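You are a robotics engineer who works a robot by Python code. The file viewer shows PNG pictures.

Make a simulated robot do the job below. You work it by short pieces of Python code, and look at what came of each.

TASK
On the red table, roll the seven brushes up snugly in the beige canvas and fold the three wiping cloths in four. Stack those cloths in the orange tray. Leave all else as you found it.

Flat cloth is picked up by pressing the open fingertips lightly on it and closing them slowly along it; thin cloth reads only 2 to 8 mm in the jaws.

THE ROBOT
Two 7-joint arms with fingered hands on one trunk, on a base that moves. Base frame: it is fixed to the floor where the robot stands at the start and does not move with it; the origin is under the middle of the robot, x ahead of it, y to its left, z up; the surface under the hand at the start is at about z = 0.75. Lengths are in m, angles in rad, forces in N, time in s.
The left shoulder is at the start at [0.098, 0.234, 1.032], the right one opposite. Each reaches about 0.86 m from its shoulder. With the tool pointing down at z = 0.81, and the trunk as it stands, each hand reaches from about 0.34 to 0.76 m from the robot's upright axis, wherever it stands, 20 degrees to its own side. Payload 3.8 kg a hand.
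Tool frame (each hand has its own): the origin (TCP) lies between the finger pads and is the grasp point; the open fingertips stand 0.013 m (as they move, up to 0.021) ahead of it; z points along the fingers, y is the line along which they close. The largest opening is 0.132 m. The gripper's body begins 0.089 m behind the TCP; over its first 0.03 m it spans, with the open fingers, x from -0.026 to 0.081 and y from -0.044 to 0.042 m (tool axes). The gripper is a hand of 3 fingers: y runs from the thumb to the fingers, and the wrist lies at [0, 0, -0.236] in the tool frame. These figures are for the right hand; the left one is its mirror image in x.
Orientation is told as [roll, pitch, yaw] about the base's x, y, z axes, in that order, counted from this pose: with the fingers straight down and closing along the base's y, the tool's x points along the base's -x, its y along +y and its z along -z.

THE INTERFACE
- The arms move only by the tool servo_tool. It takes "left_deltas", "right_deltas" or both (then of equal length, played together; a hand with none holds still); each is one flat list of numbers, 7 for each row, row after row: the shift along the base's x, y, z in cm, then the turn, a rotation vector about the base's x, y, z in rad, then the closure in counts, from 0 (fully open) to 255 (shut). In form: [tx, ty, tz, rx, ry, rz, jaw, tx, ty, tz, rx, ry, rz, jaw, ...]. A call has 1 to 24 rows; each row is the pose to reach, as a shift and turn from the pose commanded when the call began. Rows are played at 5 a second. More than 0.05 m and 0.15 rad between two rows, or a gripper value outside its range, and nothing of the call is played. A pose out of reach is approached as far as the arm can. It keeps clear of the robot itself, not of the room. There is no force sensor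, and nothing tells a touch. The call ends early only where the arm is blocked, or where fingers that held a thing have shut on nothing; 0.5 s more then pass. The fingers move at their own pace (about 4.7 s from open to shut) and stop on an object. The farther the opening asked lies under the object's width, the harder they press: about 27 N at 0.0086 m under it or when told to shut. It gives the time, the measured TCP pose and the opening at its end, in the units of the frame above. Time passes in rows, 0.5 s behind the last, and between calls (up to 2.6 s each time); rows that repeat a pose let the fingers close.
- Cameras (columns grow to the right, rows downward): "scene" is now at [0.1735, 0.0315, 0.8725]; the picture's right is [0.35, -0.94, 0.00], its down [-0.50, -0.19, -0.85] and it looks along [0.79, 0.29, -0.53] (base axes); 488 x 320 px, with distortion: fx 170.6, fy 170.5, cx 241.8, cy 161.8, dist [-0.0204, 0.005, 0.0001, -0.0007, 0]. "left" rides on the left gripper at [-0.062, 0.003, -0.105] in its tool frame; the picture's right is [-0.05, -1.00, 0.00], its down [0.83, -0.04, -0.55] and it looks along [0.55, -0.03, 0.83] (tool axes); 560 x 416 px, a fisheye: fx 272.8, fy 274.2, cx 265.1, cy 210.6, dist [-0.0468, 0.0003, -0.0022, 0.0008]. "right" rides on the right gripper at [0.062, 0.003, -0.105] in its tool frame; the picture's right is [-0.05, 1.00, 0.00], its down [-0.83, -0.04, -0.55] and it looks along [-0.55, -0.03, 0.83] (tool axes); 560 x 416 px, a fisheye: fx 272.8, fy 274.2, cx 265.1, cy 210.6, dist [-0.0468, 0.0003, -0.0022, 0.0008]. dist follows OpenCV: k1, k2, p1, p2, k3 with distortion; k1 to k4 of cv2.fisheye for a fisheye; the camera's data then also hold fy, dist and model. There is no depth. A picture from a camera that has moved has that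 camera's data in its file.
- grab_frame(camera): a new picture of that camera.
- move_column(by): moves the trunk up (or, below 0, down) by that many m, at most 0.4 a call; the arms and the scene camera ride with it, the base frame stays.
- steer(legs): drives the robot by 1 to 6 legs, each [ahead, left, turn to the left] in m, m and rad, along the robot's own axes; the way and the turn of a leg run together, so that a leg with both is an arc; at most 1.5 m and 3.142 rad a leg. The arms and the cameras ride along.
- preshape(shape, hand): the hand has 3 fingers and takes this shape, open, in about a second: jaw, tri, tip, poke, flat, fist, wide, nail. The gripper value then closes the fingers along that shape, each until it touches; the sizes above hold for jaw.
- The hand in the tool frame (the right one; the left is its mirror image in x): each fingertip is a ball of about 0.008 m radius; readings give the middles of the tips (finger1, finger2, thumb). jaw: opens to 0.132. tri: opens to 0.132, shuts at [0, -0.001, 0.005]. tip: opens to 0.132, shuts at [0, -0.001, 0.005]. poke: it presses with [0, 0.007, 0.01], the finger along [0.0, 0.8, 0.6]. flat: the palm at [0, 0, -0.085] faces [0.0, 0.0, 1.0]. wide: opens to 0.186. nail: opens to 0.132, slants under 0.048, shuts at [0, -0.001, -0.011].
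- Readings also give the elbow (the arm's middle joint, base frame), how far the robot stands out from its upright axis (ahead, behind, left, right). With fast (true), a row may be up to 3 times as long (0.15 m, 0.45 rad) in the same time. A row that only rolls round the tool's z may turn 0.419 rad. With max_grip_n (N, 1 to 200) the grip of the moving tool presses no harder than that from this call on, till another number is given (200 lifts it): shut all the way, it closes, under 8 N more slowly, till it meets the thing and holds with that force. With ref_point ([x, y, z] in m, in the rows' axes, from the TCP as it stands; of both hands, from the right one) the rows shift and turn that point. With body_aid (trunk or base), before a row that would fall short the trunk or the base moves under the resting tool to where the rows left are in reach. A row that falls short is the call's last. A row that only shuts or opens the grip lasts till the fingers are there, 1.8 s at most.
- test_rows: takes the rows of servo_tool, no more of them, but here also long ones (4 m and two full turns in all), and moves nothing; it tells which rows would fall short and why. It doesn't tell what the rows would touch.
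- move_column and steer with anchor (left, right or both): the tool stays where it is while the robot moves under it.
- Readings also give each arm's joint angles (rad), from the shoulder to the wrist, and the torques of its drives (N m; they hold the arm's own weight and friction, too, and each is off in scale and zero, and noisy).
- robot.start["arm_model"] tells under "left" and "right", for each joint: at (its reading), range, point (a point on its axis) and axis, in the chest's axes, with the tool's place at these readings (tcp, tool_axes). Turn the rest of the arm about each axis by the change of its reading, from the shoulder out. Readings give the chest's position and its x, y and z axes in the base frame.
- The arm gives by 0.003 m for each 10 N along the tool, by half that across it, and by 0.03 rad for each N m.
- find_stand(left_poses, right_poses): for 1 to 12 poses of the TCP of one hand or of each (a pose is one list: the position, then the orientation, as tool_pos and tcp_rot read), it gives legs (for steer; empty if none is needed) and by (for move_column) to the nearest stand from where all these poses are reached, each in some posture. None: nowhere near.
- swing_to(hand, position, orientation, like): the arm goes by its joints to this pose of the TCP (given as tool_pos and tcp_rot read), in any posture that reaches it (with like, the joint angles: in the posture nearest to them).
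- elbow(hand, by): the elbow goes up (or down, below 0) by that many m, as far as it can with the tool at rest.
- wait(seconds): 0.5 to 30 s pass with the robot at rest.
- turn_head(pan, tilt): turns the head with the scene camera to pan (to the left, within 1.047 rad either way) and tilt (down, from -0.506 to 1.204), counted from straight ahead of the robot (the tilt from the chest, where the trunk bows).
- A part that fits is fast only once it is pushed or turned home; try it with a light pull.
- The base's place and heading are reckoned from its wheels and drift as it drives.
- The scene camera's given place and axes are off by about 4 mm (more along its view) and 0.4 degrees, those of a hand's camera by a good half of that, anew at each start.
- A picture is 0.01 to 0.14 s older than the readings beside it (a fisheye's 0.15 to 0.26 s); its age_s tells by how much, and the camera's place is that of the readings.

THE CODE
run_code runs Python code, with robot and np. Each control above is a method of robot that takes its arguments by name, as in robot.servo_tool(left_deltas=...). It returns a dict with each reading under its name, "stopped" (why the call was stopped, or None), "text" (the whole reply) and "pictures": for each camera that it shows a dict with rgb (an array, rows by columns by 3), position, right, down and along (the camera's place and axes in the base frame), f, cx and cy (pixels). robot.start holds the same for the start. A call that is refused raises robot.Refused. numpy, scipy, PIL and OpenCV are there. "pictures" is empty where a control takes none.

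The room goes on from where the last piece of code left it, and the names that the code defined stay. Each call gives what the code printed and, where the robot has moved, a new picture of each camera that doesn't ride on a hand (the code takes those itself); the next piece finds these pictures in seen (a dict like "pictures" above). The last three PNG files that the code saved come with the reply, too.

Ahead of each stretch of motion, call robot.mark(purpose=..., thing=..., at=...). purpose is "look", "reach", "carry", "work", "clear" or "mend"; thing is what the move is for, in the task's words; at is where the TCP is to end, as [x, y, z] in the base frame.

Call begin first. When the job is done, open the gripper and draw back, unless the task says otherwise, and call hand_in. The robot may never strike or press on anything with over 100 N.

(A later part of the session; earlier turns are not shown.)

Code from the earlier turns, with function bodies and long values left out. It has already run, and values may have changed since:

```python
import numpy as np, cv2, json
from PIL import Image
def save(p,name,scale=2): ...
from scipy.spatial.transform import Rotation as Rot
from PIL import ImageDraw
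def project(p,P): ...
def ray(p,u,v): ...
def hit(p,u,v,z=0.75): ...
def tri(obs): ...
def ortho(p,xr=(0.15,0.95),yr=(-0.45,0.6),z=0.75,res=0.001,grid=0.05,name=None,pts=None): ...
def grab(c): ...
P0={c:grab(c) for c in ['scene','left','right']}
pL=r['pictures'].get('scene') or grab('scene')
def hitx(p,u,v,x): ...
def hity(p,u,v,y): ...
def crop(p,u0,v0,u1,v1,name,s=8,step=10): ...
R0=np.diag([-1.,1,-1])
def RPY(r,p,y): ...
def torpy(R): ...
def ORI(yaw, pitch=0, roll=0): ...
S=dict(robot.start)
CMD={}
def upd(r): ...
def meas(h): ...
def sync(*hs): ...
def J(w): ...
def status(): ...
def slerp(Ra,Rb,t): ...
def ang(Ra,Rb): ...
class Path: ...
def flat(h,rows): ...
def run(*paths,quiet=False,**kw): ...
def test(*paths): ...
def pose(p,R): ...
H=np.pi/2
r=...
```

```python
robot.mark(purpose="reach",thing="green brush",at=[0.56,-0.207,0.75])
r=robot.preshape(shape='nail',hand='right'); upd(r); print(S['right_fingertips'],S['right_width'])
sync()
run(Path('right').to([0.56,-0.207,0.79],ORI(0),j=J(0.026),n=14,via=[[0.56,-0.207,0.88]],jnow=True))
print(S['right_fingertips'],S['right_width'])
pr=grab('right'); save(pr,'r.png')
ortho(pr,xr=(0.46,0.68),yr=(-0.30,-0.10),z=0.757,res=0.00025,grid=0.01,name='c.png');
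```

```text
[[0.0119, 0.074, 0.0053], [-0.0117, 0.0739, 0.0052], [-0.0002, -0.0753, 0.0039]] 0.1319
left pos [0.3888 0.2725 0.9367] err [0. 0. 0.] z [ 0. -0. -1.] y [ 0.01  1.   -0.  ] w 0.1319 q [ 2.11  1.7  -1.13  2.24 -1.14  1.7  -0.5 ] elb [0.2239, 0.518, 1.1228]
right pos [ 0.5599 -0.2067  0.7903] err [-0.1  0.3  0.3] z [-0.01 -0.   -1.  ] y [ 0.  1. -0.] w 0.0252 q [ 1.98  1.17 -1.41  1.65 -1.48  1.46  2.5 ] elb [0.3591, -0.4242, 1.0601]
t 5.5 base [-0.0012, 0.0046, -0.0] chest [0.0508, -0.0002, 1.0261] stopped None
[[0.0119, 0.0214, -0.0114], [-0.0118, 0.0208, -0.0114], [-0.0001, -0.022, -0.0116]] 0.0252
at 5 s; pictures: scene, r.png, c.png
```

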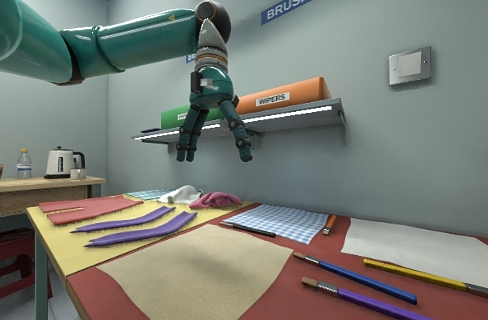

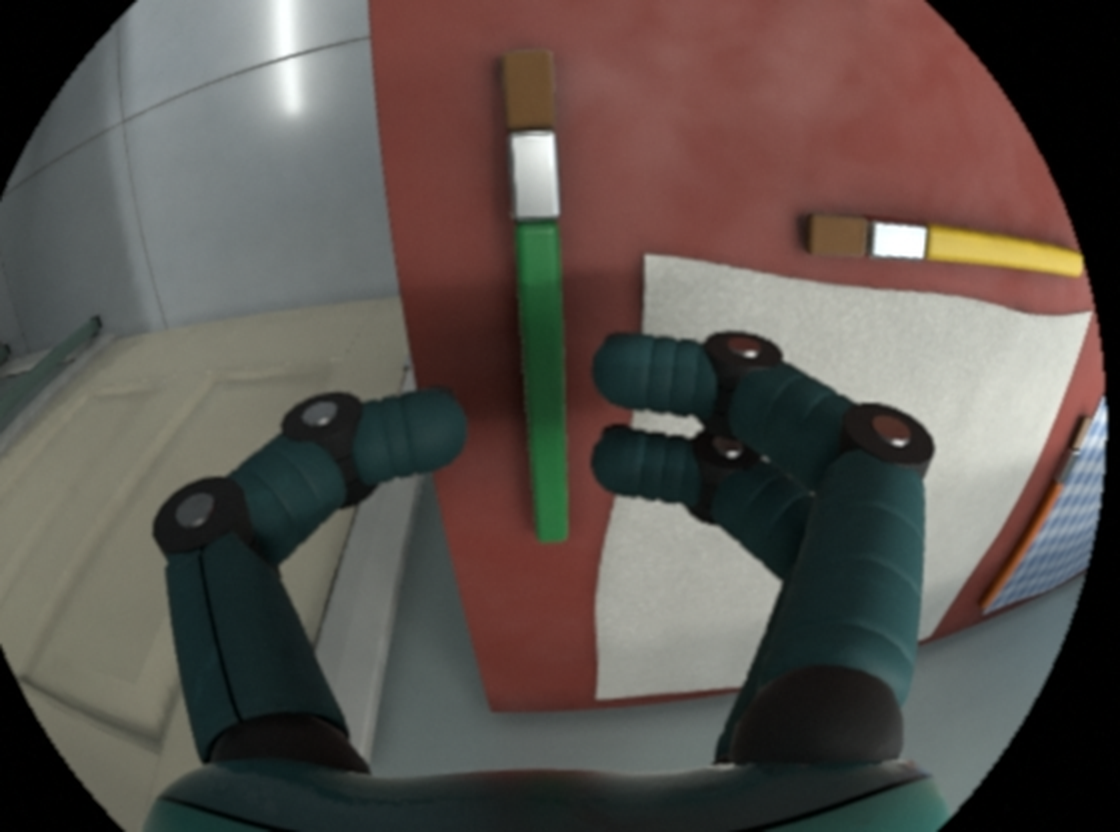

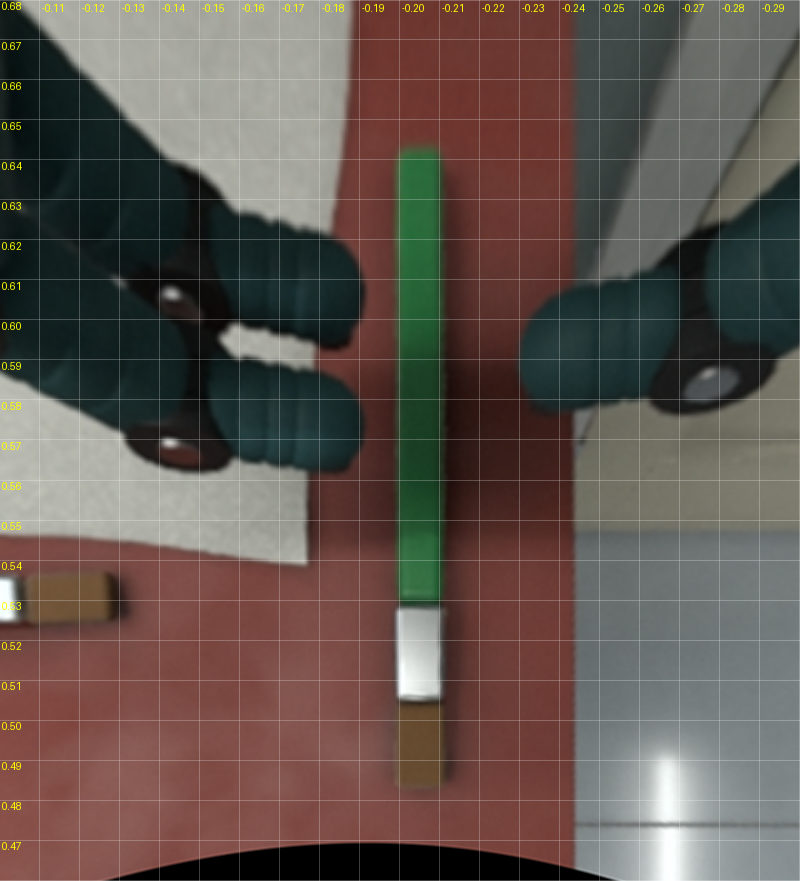

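```python
def pk(u,v,s=2): return ((u+0.5)/s-0.5,(v+0.5)/s-0.5)
print(tri([(P0['right'],*pk(400,168)),(pr,*pk(644,254))]))
print(tri([(P0['right'],*pk(447,528)),(pr,*pk(596,699))]))
print(tri([(P0['right'],*pk(372,543)),(pr,*pk(492,711))]))
print(tri([(P0['right'],*pk(846,180)),(pr,*pk(1091,313))]))
print('ferrule',tri([(P0['right'],*pk(341,157)),(pr,*pk(537,221))]),tri([(P0['right'],*pk(338,114)),(pr,*pk(533,131))]))
print('y ferrule',tri([(P0['right'],*pk(589,133)),(pr,*pk(928,243))]))
print(S['right_joint torques'])
```

```text
(array([ 0.54005626, -0.17624174,  0.75416785]), [0.00032178064514941444, 0.00032178064514930976])
(array([ 0.79230979, -0.18370963,  0.74774368]), [0.0016047561419986528, 0.0016047561419985528])
(array([ 0.81048315, -0.24736926,  0.74568375]), [0.002215475348036843, 0.0022154753480367606])
(array([0.54585547, 0.07520492, 0.74608056]), [0.0007816668988197336, 0.0007816668988195347])
ferrule (array([ 0.52834695, -0.2047894 ,  0.76221012]), [0.0003464973402451293, 0.0003464973402450768]) (array([ 0.50501784, -0.20442202,  0.76072616]), [5.929969412089178e-05, 5.929969412095528e-05])
y ferrule (array([ 0.52894785, -0.07978209,  0.75743103]), [7.253657276217743e-05, 7.253657276212763e-05])
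[13.32, 3.7, 5.98, -1.6, -0.17, -0.24, -0.15]
at 5 s; pictures: none, as the robot has not moved
```

```python
AM=robot.start['arm_model']
def fk(h,q,cp=None,ca=None):
    m=AM[h]; cp=np.array(S['chest position'] if cp is None else cp,float); A=np.array(S['chest axes'] if ca is None else ca,float).T
    R=np.eye(3); t=np.zeros(3); pts=[];axs=[]
    for i in range(7):
        a=np.array(m['axis'][i]);a=a/np.linalg.norm(a);p=np.array(m['point'][i])
        pts.append(R@p+t);axs.append(R@a)
        Ri=Rot.from_rotvec(a*(q[i]-m['at'][i])).as_matrix()
        t=R@(p-Ri@p)+t; R=R@Ri
    tcp=A@(R@np.array(m['tcp'])+t)+cp; Rt=A@R@np.array(m['tool_axes']).T
    pts=np.array([A@p+cp for p in pts]);axs=np.array([A@a for a in axs])
    return tcp,Rt,pts,axs
def jac(h):
    tcp,Rt,pts,axs=fk(h,S[h+'_joint angles']); return np.cross(axs,tcp-pts).T
TQ={}
def tare(*hs):
    for h in hs: TQ[h]=np.array(S[h+'_joint torques'])
def force(h):
    dt=np.array(S[h+'_joint torques'])-TQ[h]
    return -np.linalg.lstsq(jac(h).T,dt,rcond=None)[0]
print(fk('right',S['right_joint angles'])[0])
run(Path('right').to([0.558,-0.2055,0.757],n=3)); tare('right')
run(Path('right').to([0.558,-0.2055,0.751],n=2)); print(force('right').round(1),S['right_fingertips'])
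pr=grab('right'); save(pr,'r.png')
```

```text
[ 0.55980801 -0.20664958  0.79007573]
left pos [0.3888 0.2724 0.9367] err [ 0.  -0.1  0. ] z [ 0. -0. -1.] y [ 0.01  1.   -0.  ] w 0.1319 q [ 2.11  1.7  -1.13  2.24 -1.14  1.69 -0.5 ] elb [0.2239, 0.518, 1.1228]
right pos [ 0.5584 -0.2055  0.7573] err [0.4 0.  0.3] z [-0.01 -0.   -1.  ] y [ 0.  1. -0.] w 0.0252 q [ 1.94  1.15 -1.45  1.66 -1.51  1.39  2.51] elb [0.361, -0.4219, 1.0481]
t 6.6 base [-0.0012, 0.0046, -0.0] chest [0.0508, -0.0002, 1.0265] stopped None
left pos [0.3888 0.2725 0.9367] err [0. 0. 0.] z [ 0. -0. -1.] y [ 0.01  1.   -0.  ] w 0.1319 q [ 2.11  1.7  -1.13  2.24 -1.14  1.69 -0.5 ] elb [0.2239, 0.518, 1.1228]
right pos [ 0.5577 -0.2052  0.7509] err [-0.3  0.3 -0.1] z [-0.01 -0.   -1.  ] y [ 0.  1. -0.] w 0.0252 q [ 1.93  1.15 -1.45  1.65 -1.52  1.38  2.51] elb [0.3619, -0.4211, 1.0451]
t 7.3 base [-0.0012, 0.0046, -0.0] chest [0.0507, -0.0002, 1.0265] stopped None
[-1.  -0.8  1.3] [[0.0119, 0.0214, -0.0114], [-0.0118, 0.0208, -0.0114], [-0.0001, -0.022, -0.0116]]
at 7 s; pictures: scene, r.png
```

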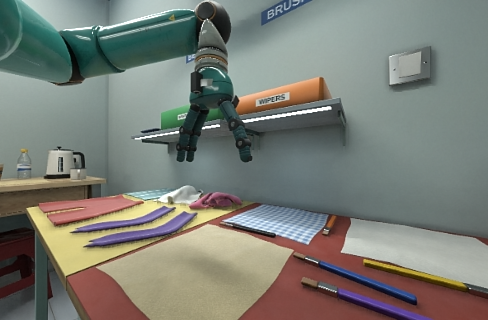

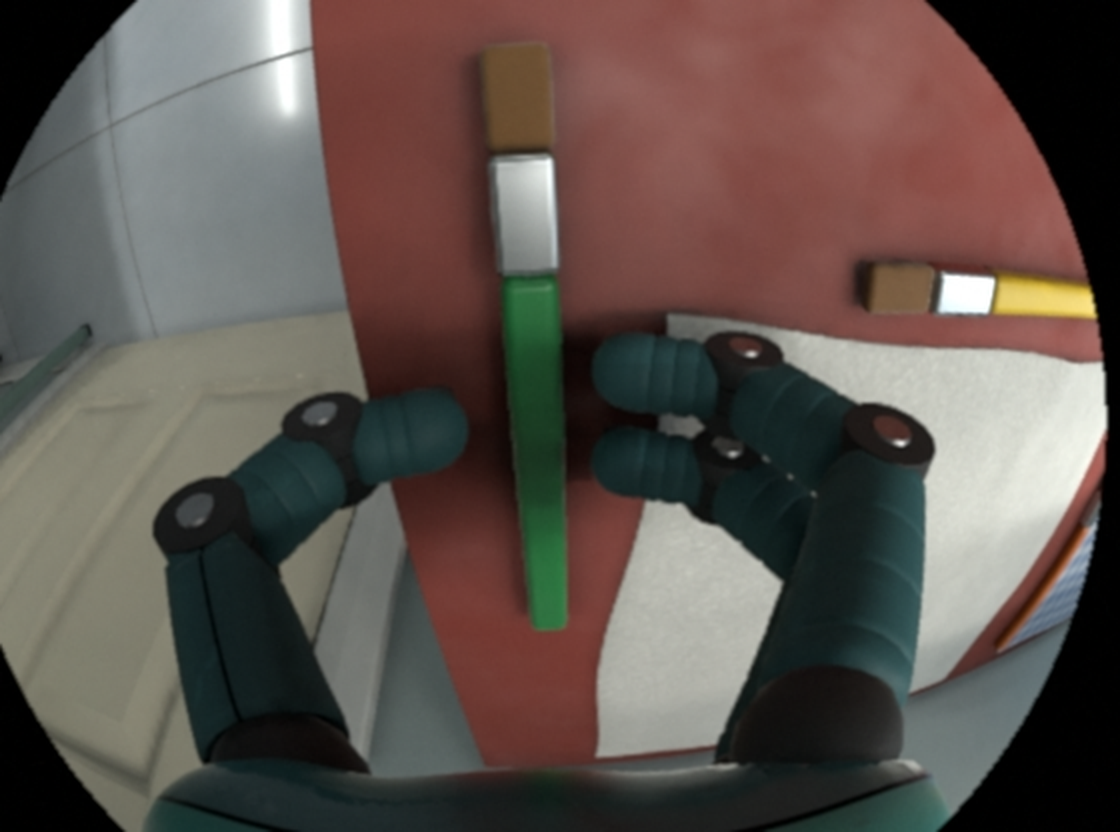

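```python
run(Path('right').to([0.558,-0.2055,0.748],n=1)); print(force('right').round(1),S['right_fingertips'],S['right_joint torques'],TQ['right'])
```

```text
left pos [0.3888 0.2725 0.9367] err [0. 0. 0.] z [ 0. -0. -1.] y [ 0.01  1.   -0.  ] w 0.1319 q [ 2.11  1.7  -1.13  2.24 -1.14  1.69 -0.5 ] elb [0.2239, 0.518, 1.1228]
right pos [ 0.5578 -0.2051  0.748 ] err [-0.2  0.4  0. ] z [-0.01 -0.   -1.  ] y [ 0.  1. -0.] w 0.0252 q [ 1.93  1.15 -1.45  1.65 -1.52  1.37  2.51] elb [0.362, -0.4208, 1.0441]
t 7.8 base [-0.0012, 0.0046, -0.0] chest [0.0508, -0.0002, 1.0265] stopped None
[-0.4 -0.9  1.1] [[0.0119, 0.0214, -0.0114], [-0.0118, 0.0208, -0.0114], [-0.0001, -0.022, -0.0116]] [13.54, 3.86, 5.82, -0.88, -0.28, -0.23, -0.22] [13.68  4.51  6.04 -0.94 -0.25 -0.17 -0.16]
at 8 s; pictures: scene
```

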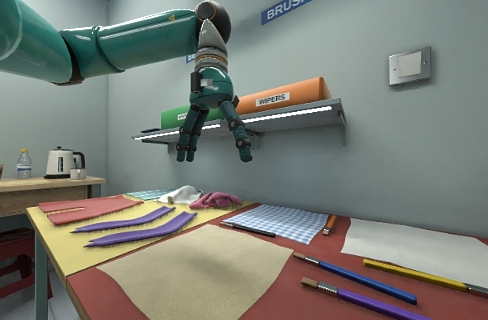

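```python
run(Path('right').to([0.558,-0.2055,0.745],n=1)); print(force('right').round(1),S['right_fingertips'],S['right_joint torques'],TQ['right'])
```

```text
left pos [0.3888 0.2725 0.9367] err [0. 0. 0.] z [ 0. -0. -1.] y [ 0.01  1.   -0.  ] w 0.1319 q [ 2.11  1.7  -1.13  2.24 -1.14  1.69 -0.5 ] elb [0.2239, 0.518, 1.1228]
right pos [ 0.5578 -0.2053  0.7462] err [-0.2  0.2  1.2] z [-0. -0. -1.] y [ 0.  1. -0.] w 0.0254 q [ 1.93  1.14 -1.46  1.65 -1.52  1.37  2.51] elb [0.362, -0.4211, 1.043]
t 8.3 base [-0.0012, 0.0046, -0.0] chest [0.0507, -0.0002, 1.0265] stopped None
[-1.8 -1.2  3.5] [[0.0119, 0.0214, -0.0114], [-0.0118, 0.0208, -0.0114], [-0.0001, -0.022, -0.0116]] [12.65, 3.53, 5.67, -1.33, -0.34, -0.35, -0.18] [13.68  4.51  6.04 -0.94 -0.25 -0.17 -0.16]
at 8 s; pictures: scene
```

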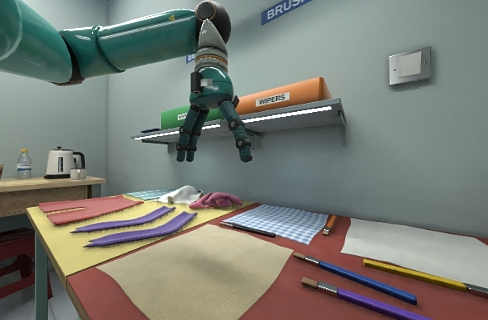

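```python
run(Path('right').hold(3,j=255),max_grip_n=5); print(S['right_fingertips'],force('right').round(1))
robot.mark(purpose="carry",thing="green brush",at=[0.558,-0.2055,0.78])
run(Path('right').to(d=[0,0,0.035],n=4)); print(S['right_fingertips'])
pr=grab('right'); save(pr,'r.png')
```

```text
left pos [0.3887 0.2726 0.9367] err [-0.1  0.1  0. ] z [ 0. -0. -1.] y [ 0.01  1.   -0.  ] w 0.1319 q [ 2.11  1.7  -1.13  2.24 -1.14  1.69 -0.5 ] elb [0.2239, 0.518, 1.1228]
right pos [ 0.5578 -0.2049  0.7457] err [-0.2  0.6  0.7] z [-0. -0. -1.] y [ 0.  1. -0.] w 0.0085 q [ 1.92  1.14 -1.46  1.65 -1.52  1.37  2.51] elb [0.362, -0.421, 1.0418]
t 9.9 base [-0.0012, 0.0046, -0.0] chest [0.0506, -0.0001, 1.0265] stopped None
[[0.012, 0.0104, -0.0109], [-0.0122, 0.0102, -0.0118], [0.0007, -0.0151, -0.0122]] [0.4 1.8 2.1]
left pos [0.3888 0.2725 0.9367] err [0. 0. 0.] z [ 0. -0. -1.] y [ 0.01  1.   -0.  ] w 0.1319 q [ 2.11  1.7  -1.13  2.24 -1.14  1.69 -0.5 ] elb [0.2239, 0.518, 1.1228]
right pos [ 0.5576 -0.2064  0.7803] err [-0.4 -0.9  0.3] z [-0.01 -0.   -1.  ] y [ 0.  1. -0.] w 0.0081 q [ 1.97  1.17 -1.42  1.66 -1.48  1.43  2.5 ] elb [0.359, -0.4239, 1.0569]
t 11.2 base [-0.0012, 0.0046, -0.0] chest [0.0508, -0.0002, 1.0265] stopped None
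[[0.012, 0.0104, -0.0109], [-0.0122, 0.0102, -0.0118], [0.0007, -0.0151, -0.0122]]
at 11 s; pictures: scene, r.png
```

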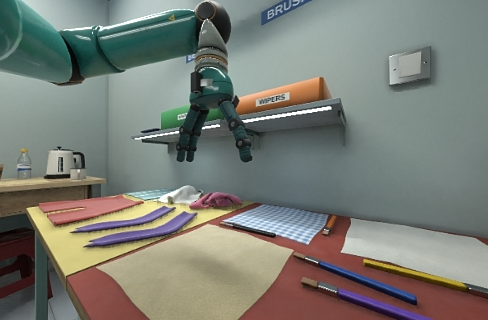

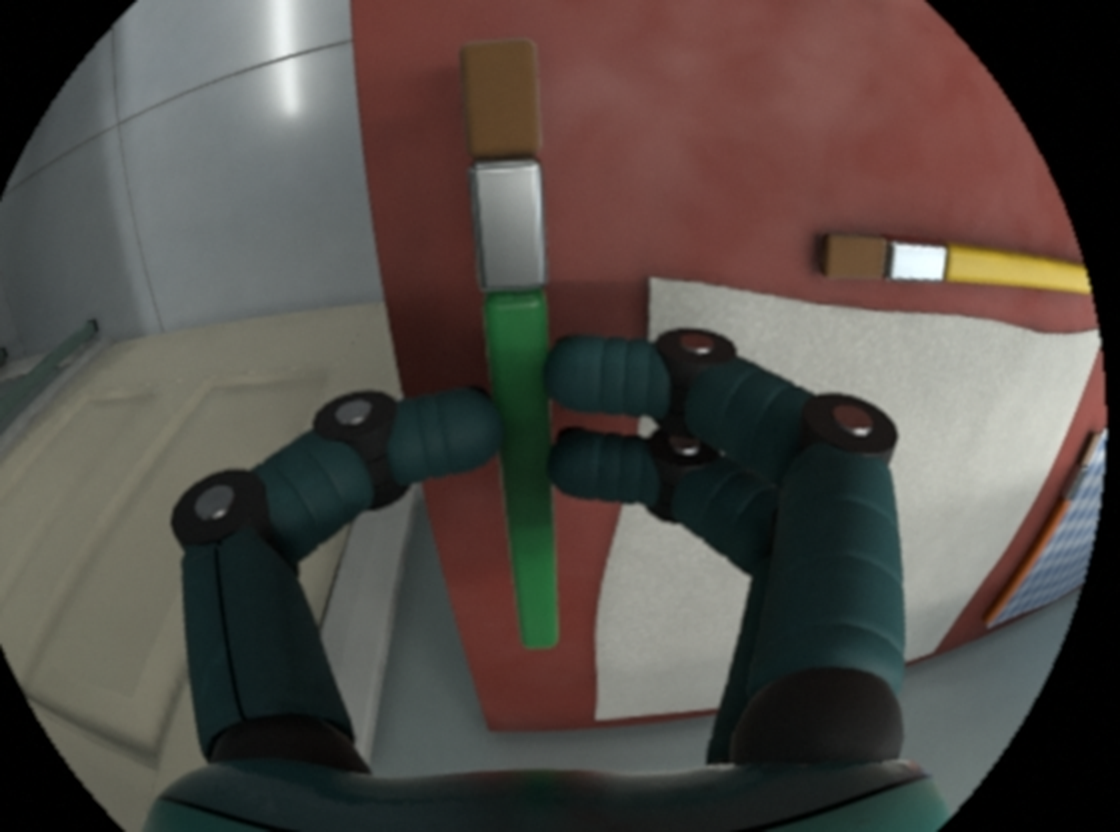

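```python
def tst(b,L,Rr):
    b=np.array([b[0]-S['robot x, y, heading'][0],b[1]-S['robot x, y, heading'][1],0]); PL=Path('left');PR=Path('right')
    for p,R in L: PL.to(np.array(p)-b,R,n=1)
    for p,R in Rr: PR.to(np.array(p)-b,R,n=1)
    test(PL,PR)
for b in [(-0.10,0.18),(-0.10,0.22),(-0.13,0.2)]:
    print(b)
    tst(b,[([0.40,0.50,0.85],ORI(H)),([0.53,0.29,0.75],ORI(H)),([0.53,0.29,0.75],ORI(H)),([0.35,0.285,0.76],ORI(H)),([0.40,0.50,0.85],ORI(H)),([0.27,0.39,0.75],ORI(H)),([0.35,0.34,0.76],ORI(H,-0.4)),([0.35,0.34,0.76],ORI(H,1.0))],
          [([0.45,0.0,0.85],ORI(H)),([0.35,0.285,0.76],ORI(H)),([0.527,-0.045,0.75],ORI(H)),([0.265,0.06,0.75],ORI(H)),([0.65,0.11,0.75],ORI(0,-0.25)),([0.27,0.18,0.75],ORI(H)),([0.35,0.22,0.76],ORI(H,-0.4)),([0.35,0.22,0.76],ORI(H,1.0))])
```

```text
(-0.1, 0.18)
right hand would fall short: row 8 (row 8: joint 6 at its end (1 is at the shoulder); short by 0.0 m and 0.087 rad; the last pose is in reach with the trunk moved by -0.05 m; with body_aid the robot looks for a place from which the rows are in reach)
left fingertips at the last pose, as now bent (base frame): [[0.405, 0.177, 0.82], [0.405, 0.153, 0.82], [0.486, 0.164, 0.695]]
right fingertips at the last pose, as now bent (base frame): [[0.452, 0.033, 0.775], [0.452, 0.057, 0.775], [0.467, 0.045, 0.754]]
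(-0.1, 0.22)
every row is in reach
left fingertips at the last pose, as now bent (base frame): [[0.405, 0.137, 0.82], [0.405, 0.113, 0.82], [0.486, 0.124, 0.695]]
right fingertips at the last pose, as now bent (base frame): [[0.452, -0.007, 0.775], [0.452, 0.017, 0.775], [0.467, 0.005, 0.754]]
(-0.13, 0.2)
right hand would fall short: row 5, 8 (row 5: the arm is stretched; short by 0.022 m and 0.087 rad; no clear posture reaches the last pose from here; it does with the base 0.1 m ahead and 0.0 to the left; it does with the tool turned by [0.0, -0.524, 0.0] rad about the base axes; with body_aid the robot looks for a place from which the rows are in reach)
left fingertips at the last pose, as now bent (base frame): [[0.435, 0.157, 0.82], [0.435, 0.133, 0.82], [0.516, 0.144, 0.695]]
right fingertips at the last pose, as now bent (base frame): [[0.482, 0.013, 0.775], [0.482, 0.037, 0.775], [0.497, 0.025, 0.754]]
at 11 s; pictures: scene
```

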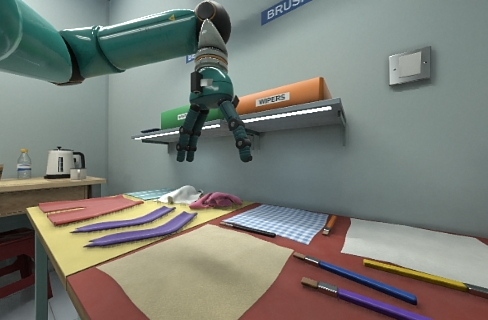

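```python
for uv in [(395,630),(483,632),(515,650),(320,645),(385,650),(60,470)]: print(hit(P0['left'],*pk(*uv),z=0).round(2))
print('leg',hit(P0['scene'],*pk(160,795,3),z=0).round(2))
```

```text
[-1.11  0.67  0.  ]
[-1.08  0.36  0.  ]
[-1.19  0.25  0.  ]
[-1.27  0.99  0.  ]
[-1.25  0.72  0.  ]
[-0.52  1.94  0.  ]
leg [0.25 1.06 0.  ]
at 11 s; pictures: none, as the robot has not moved
```

```python
robot.mark(purpose="carry",thing="green brush",at=[0.36,0.285,0.76])
run(Path('right').to([0.55,-0.2,0.82],ORI(0.4),n=3),quiet=True)
r=robot.steer(legs=[[-0.10,0.215,0]]); upd(r); sync(); status(); print(r['text'][-300:])
r=robot.turn_head(pan=0.0,tilt=0.25); upd(r)
p1=grab('scene'); save(p1,'s.png',3); ortho(p1,name='o_scene.png')
pl=grab('left'); ortho(pl,name='o_left.png');
```

```text
left pos [0.2916 0.4873 0.9365] err [0. 0. 0.] z [ 0. -0. -1.] y [ 0.  1. -0.] w 0.1319 q [ 2.11  1.7  -1.13  2.24 -1.14  1.69 -0.5 ] elb [0.1259, 0.733, 1.1231]
right pos [0.4536 0.015  0.8195] err [0. 0. 0.] z [-0. -0. -1.] y [-0.39  0.92 -0.  ] w 0.0081 q [ 2.02  1.19 -1.38  1.7  -1.44  1.51  2.13] elb [0.2599, -0.2109, 1.072]
t 14.8 base [-0.0992, 0.2146, 0.002] chest [-0.046, 0.2142, 1.0266] stopped None
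.2109, 1.072]
trunk travel left (down, up): [-0.327, 0.155]
robot x, y, heading: [-0.0992, 0.2146, 0.002]
stands out: [0.6, 0.28, 0.58, 0.5]
chest position: [-0.046, 0.2142, 1.0266]
chest axes: [[0.8586, 0.0018, -0.5126], [-0.0018, 1.0, 0.0005], [0.5126, 0.0005, 0.8586]]
head pan, tilt: [0.602, 0.0]
at 16 s; pictures: scene, s.png, o_scene.png, o_left.png
```

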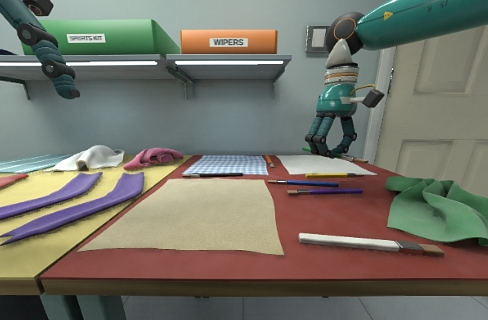

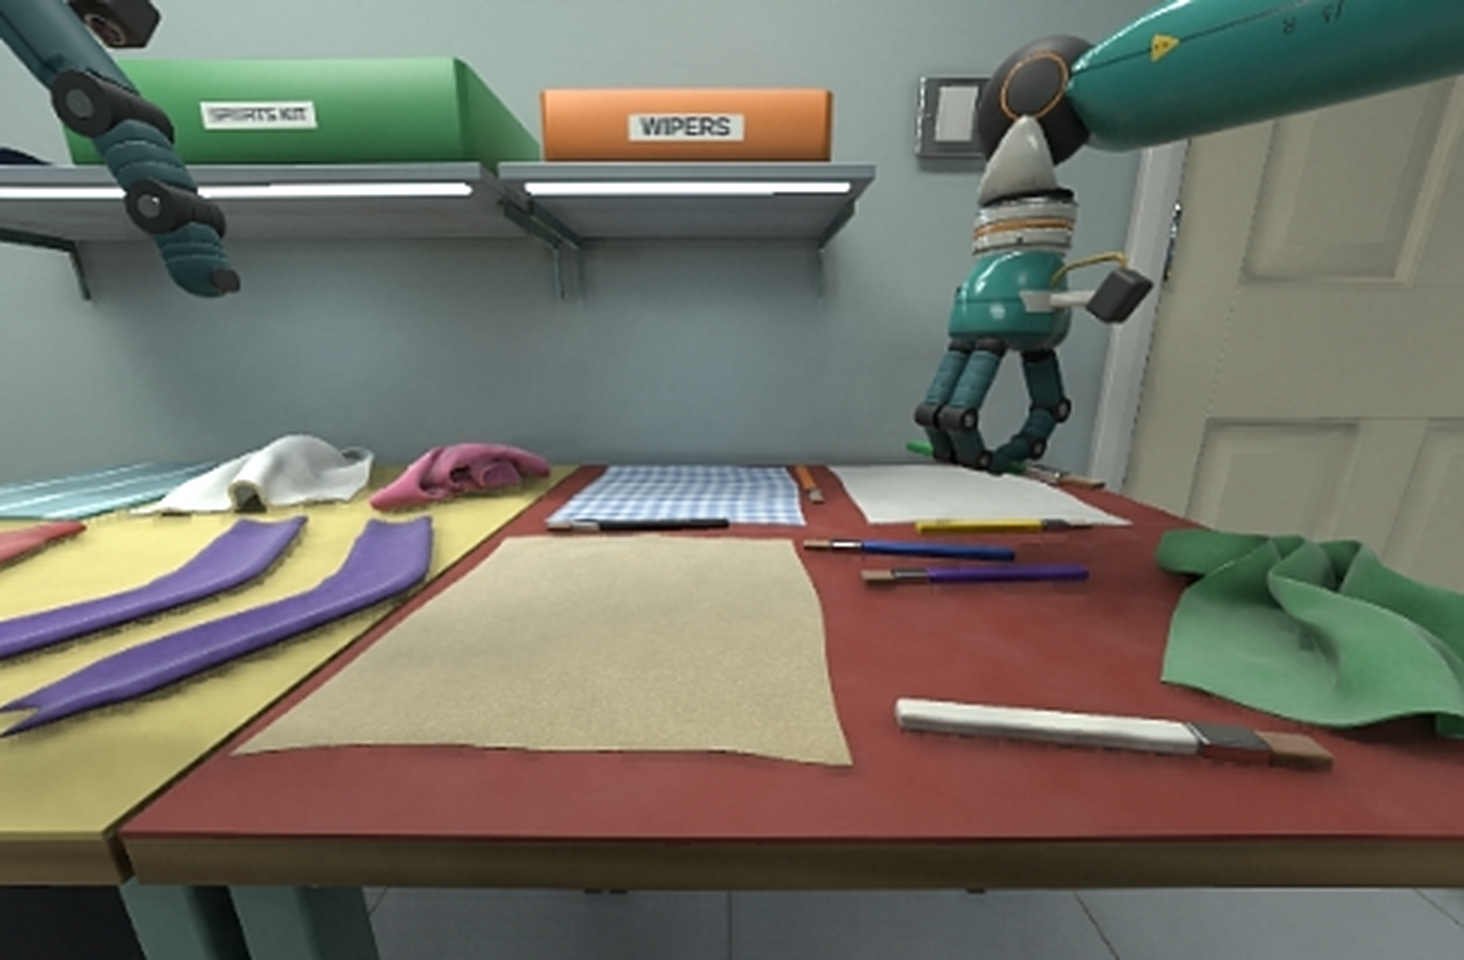

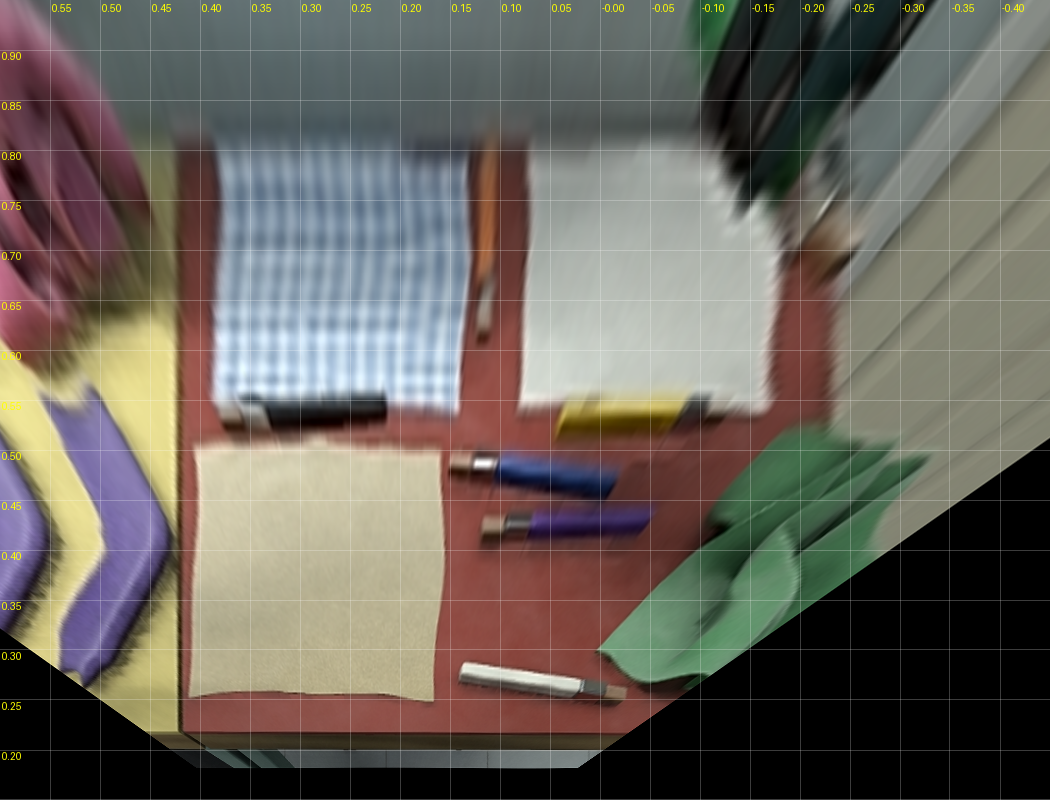

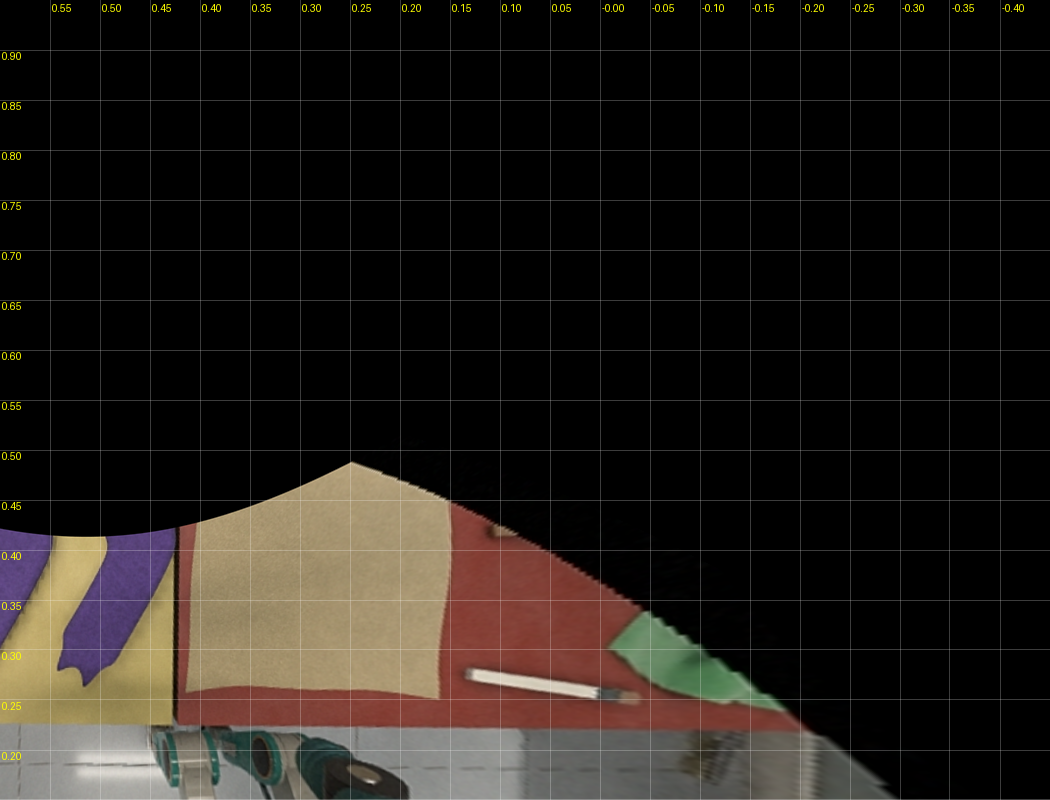

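```python
def T2(a,b,c,d): 
    X,e=tri([(pL,a,b),(p1,*pk(c,d,3))]); return X.round(4),np.round(e,4)
print('shelf front right top',T2(339.5,97.3,875,166))
print('shelf front right bot',T2(340,102,875,177))
print('tray top right',T2(323,76.5,831,91))
print('bracket front',T2(338.5,115,853,214))
print('bracket bottom',T2(343.5,145.5,820,296))
print('shelf back right',T2(345.5,122,830,237))
for uv in [(541,90),(831,90),(500,166),(497,166),(458,58)]: print(uv,hitx(p1,*pk(*uv,3),0.585).round(3))
crop(p1,295,120,375,165,'a.png',s=12)
crop(p1,30,50,100,110,'b.png',s=12)
```

```text
shelf front right top (array([0.5882, 0.0844, 1.0652]), array([0.0002, 0.0002]))
shelf front right bot (array([0.5894, 0.0836, 1.0559]), array([0.0006, 0.0006]))
tray top right (array([0.6144, 0.1212, 1.1331]), array([0.0008, 0.0008]))
bracket front (array([0.6374, 0.0905, 1.0385]), array([0.0003, 0.0003]))
bracket bottom (array([0.807 , 0.0905, 0.9788]), array([0.001, 0.001]))
shelf back right (array([0.7907, 0.0837, 1.0499]), array([0.0007, 0.0007]))
(541, 90) [0.585 0.372 1.122]
(831, 90) [0.585 0.126 1.122]
(500, 166) [0.585 0.413 1.064]
(497, 166) [0.585 0.416 1.064]
(458, 58) [0.585 0.44  1.146]
at 16 s; pictures: a.png, b.png
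```

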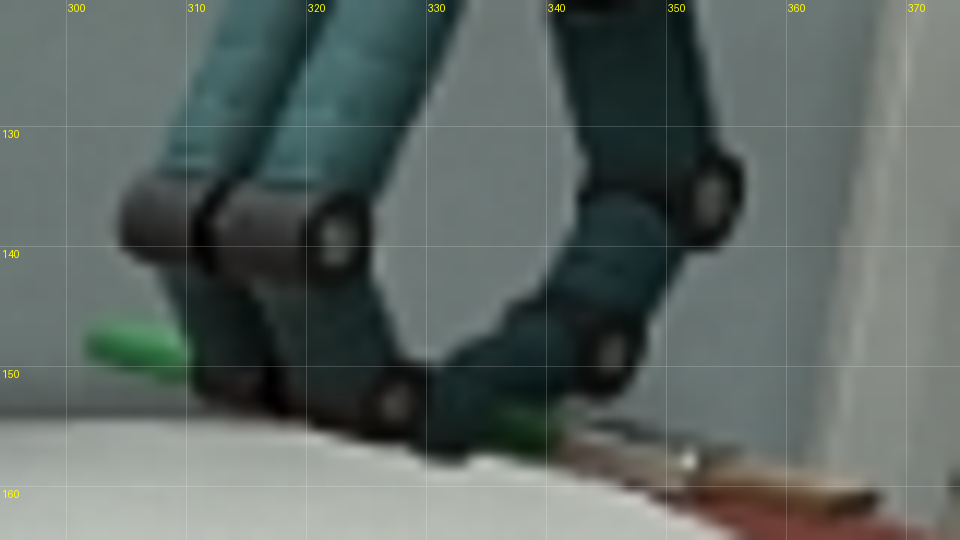

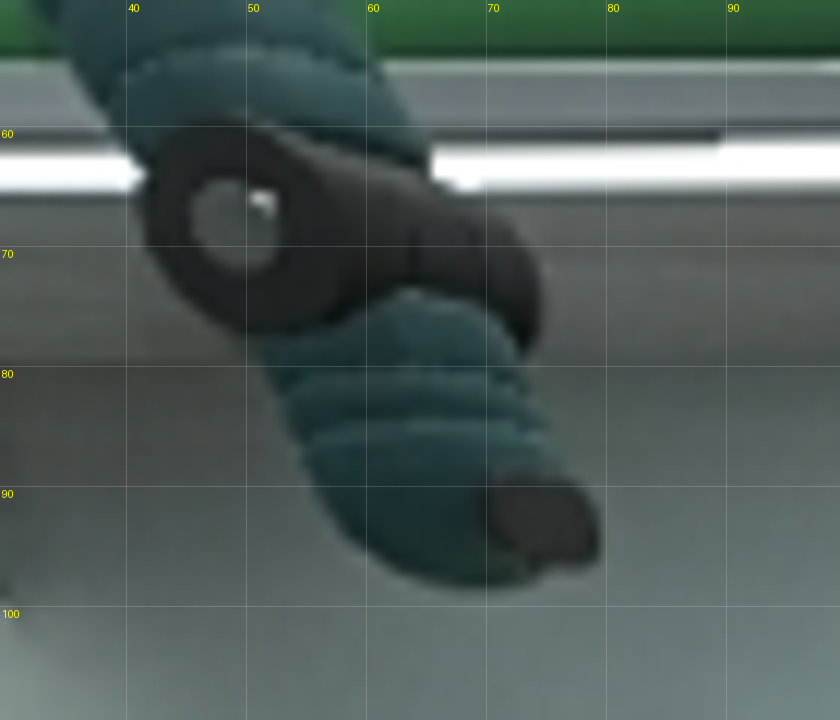

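```python
robot.mark(purpose="carry",thing="green brush",at=[0.3425,0.2795,0.751])
r=robot.preshape(shape='nail',hand='left'); upd(r)
PR=Path('right').to([0.3425,0.2795,0.765],ORI(H),n=13,via=[[0.38,0.22,0.84]]).to([0.3425,0.2795,0.751],n=3)
PL=Path('left').to([0.527,0.295,0.785],ORI(H+0.055),j=J(0.021),n=16,via=[[0.45,0.43,0.83]],jnow=True)
run(PL,PR)
pr=grab('right'); pl=grab('left'); save(pr,'r.png')
ortho(pr,xr=(0.22,0.54),yr=(0.12,0.45),z=0.752,res=0.0004,grid=0.02,name='a.png')
ortho(pl,xr=(0.47,0.59),yr=(0.18,0.42),z=0.757,res=0.00025,grid=0.01,name='b.png');
```

```text
left pos [0.5263 0.2955 0.7855] err [-0.7  0.5  0.5] z [-0.  0. -1.] y [-1.   -0.05  0.  ] w 0.0203 q [ 2.06  0.73 -1.4   1.18 -1.5   1.5   0.96] elb [0.319, 0.509, 1.0408]
right pos [0.342  0.2806 0.7511] err [-0.5  1.1  0.1] z [-0.  0. -1.] y [-1.  0.  0.] w 0.0083 q [ 2.06  0.53 -1.42  1.69 -1.59  1.45  1.61] elb [0.325, -0.0169, 1.023]
t 20.9 base [-0.0994, 0.215, 0.002] chest [-0.0461, 0.2151, 1.0257] stopped None
at 21 s; pictures: scene, r.png, a.png, b.png
```

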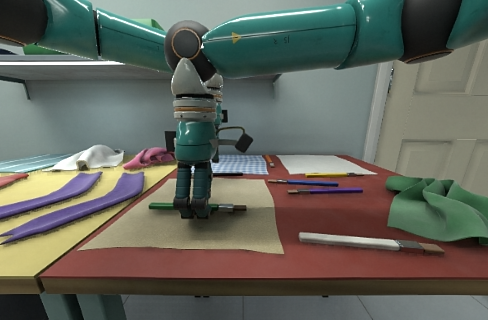

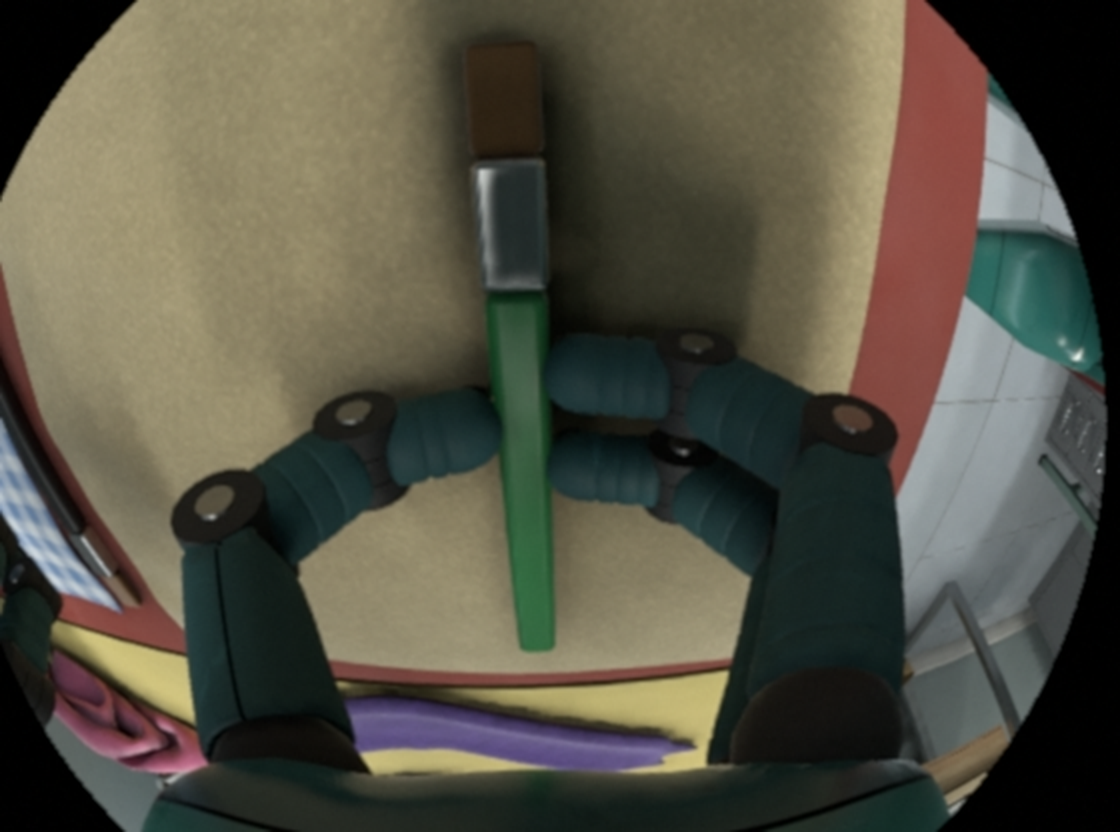

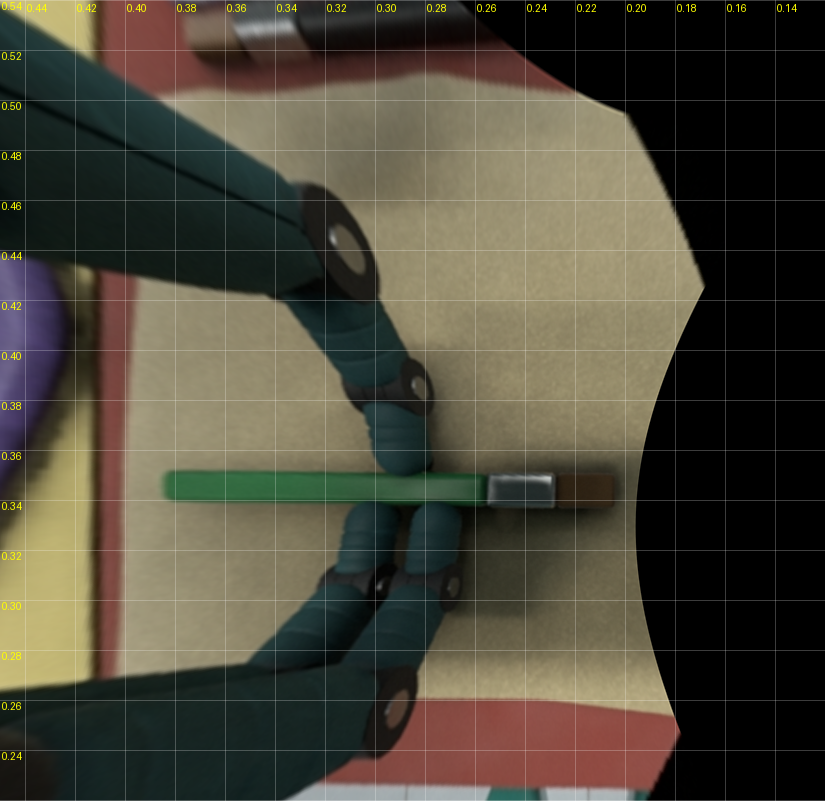

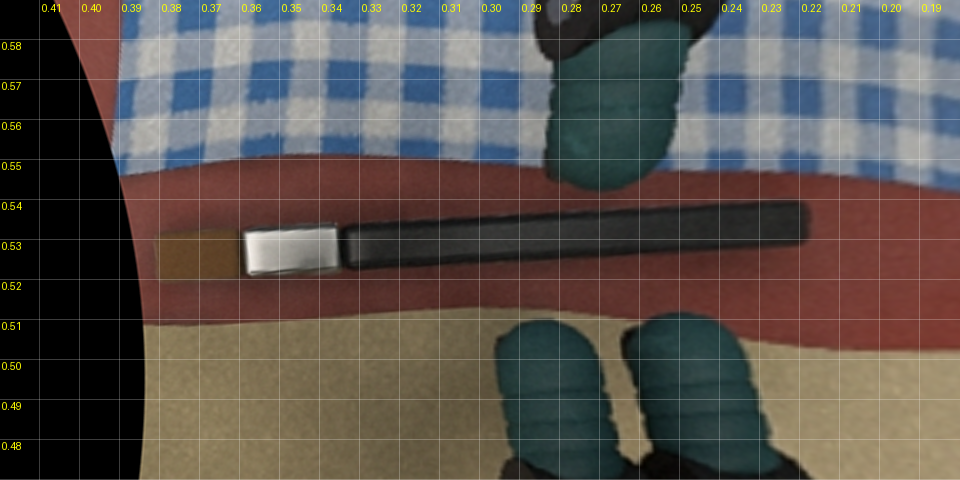

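```python
robot.mark(purpose="clear",thing="green brush",at=[0.3425,0.2795,0.751])
run(Path('right').hold(2,j=J(0.022)),quiet=True); print(S['right_width'])
robot.mark(purpose="reach",thing="black brush and purple brush",at=[0.5303,0.297,0.75])
PR=Path('right').to(d=[0,0,0.02],n=2).to([0.424,0.035,0.785],ORI(H+0.04),n=8,via=[[0.36,0.22,0.82]])
PL=Path('left').to([0.5306,0.297,0.765],ORI(H+0.05),j=J(0.018),n=4).to([0.5306,0.297,0.755],n=3)
run(PL,PR); tare('left')
run(Path('left').to([0.5306,0.297,0.750],n=1),quiet=True); print(force('left').round(1),S['left_tool_pos'],S['left_fingertips'])
pr=grab('right'); pl2=grab('left'); save(pl2,'l.png')
ortho(pr,xr=(0.36,0.56),yr=(-0.14,0.17),z=0.757,res=0.00025,grid=0.01,name='a.png')
ortho(pl2,xr=(0.47,0.59),yr=(0.18,0.42),z=0.757,res=0.00025,grid=0.01,name='b.png');
```

```text
0.0221
left pos [0.5306 0.2978 0.7554] err [0.  0.8 0.4] z [ 0.  0. -1.] y [-1.   -0.05 -0.  ] w 0.0198 q [ 2.01  0.71 -1.41  1.15 -1.53  1.45  0.94] elb [0.319, 0.5069, 1.0251]
right pos [0.4234 0.0356 0.7849] err [-0.6  0.6 -0.1] z [-0. -0. -1.] y [-1.   -0.04  0.  ] w 0.0221 q [ 1.95  1.18 -1.37  1.82 -1.51  1.46  1.04] elb [0.2598, -0.2119, 1.0539]
t 24.8 base [-0.0994, 0.2149, 0.002] chest [-0.0464, 0.2152, 1.0264] stopped None
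[ 0.  -0.3  1. ] [0.5303, 0.2977, 0.7502] [[-0.0115, 0.017, -0.0103], [0.0125, 0.0168, -0.0104], [-0.0004, -0.0183, -0.0123]]
at 25 s; pictures: scene, l.png, a.png, b.png
```

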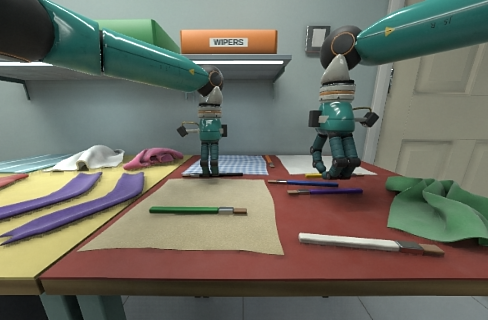

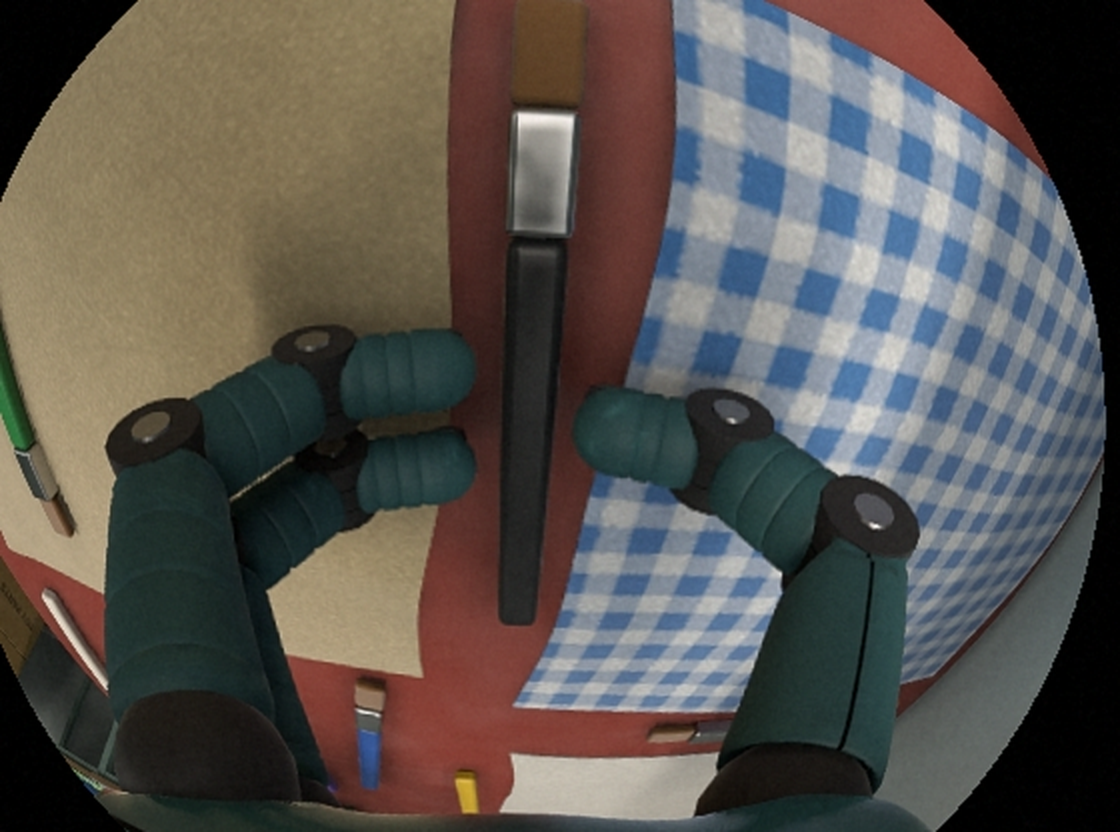

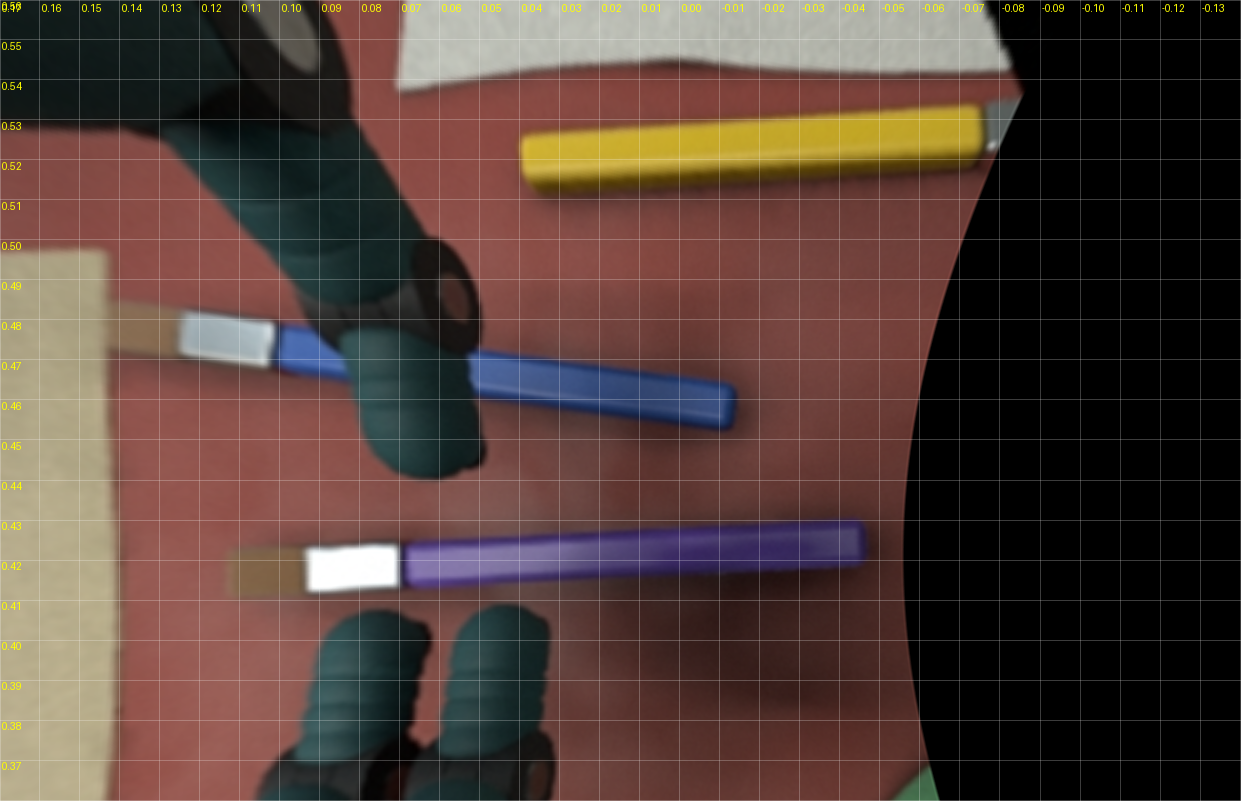

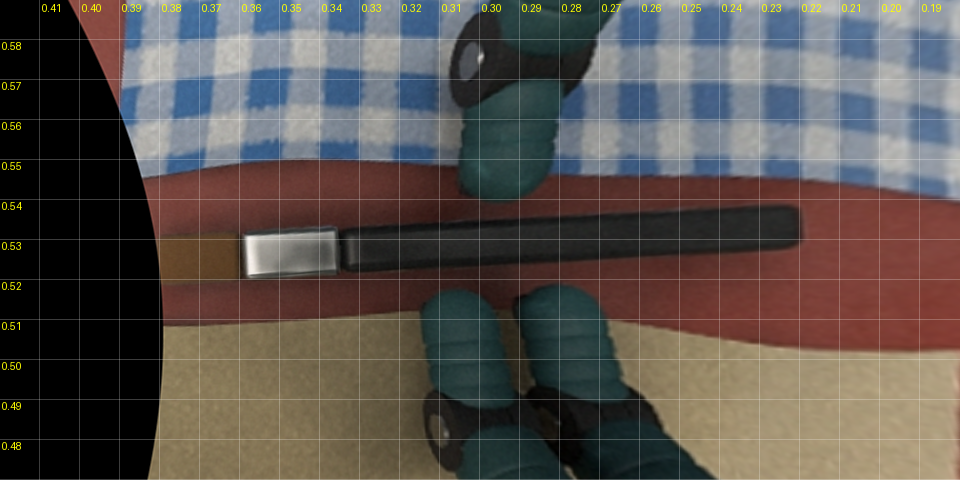

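```python
robot.mark(purpose="reach",thing="black brush and purple brush",at=[0.4208,0.037,0.746])
PR=Path('right').to([0.4208,0.037,0.757],ORI(H+0.045),n=3).to([0.4208,0.037,0.747],n=2)
PL=Path('left').to([0.5306,0.297,0.746],n=2)
run(PL,PR); print(force('left').round(1),S['right_joint torques'])
```

```text
left pos [0.5298 0.2977 0.7467] err [-0.8  0.7  0.7] z [ 0.  0. -1.] y [-1.   -0.05 -0.  ] w 0.0198 q [ 2.    0.7  -1.42  1.15 -1.53  1.44  0.93] elb [0.3191, 0.5061, 1.0209]
right pos [0.421  0.0383 0.7493] err [0.2 1.3 2.3] z [ 0. -0. -1.] y [-1.   -0.04 -0.  ] w 0.022 q [ 1.89  1.15 -1.39  1.83 -1.58  1.4   1.06] elb [0.2628, -0.2102, 1.0368]
t 26.8 base [-0.0994, 0.2149, 0.002] chest [-0.0469, 0.215, 1.0265] stopped None
[-0.3  0.6  1. ] [10.16, 3.94, 4.07, -0.3, -0.15, -0.32, -0.23]
at 27 s; pictures: scene
```

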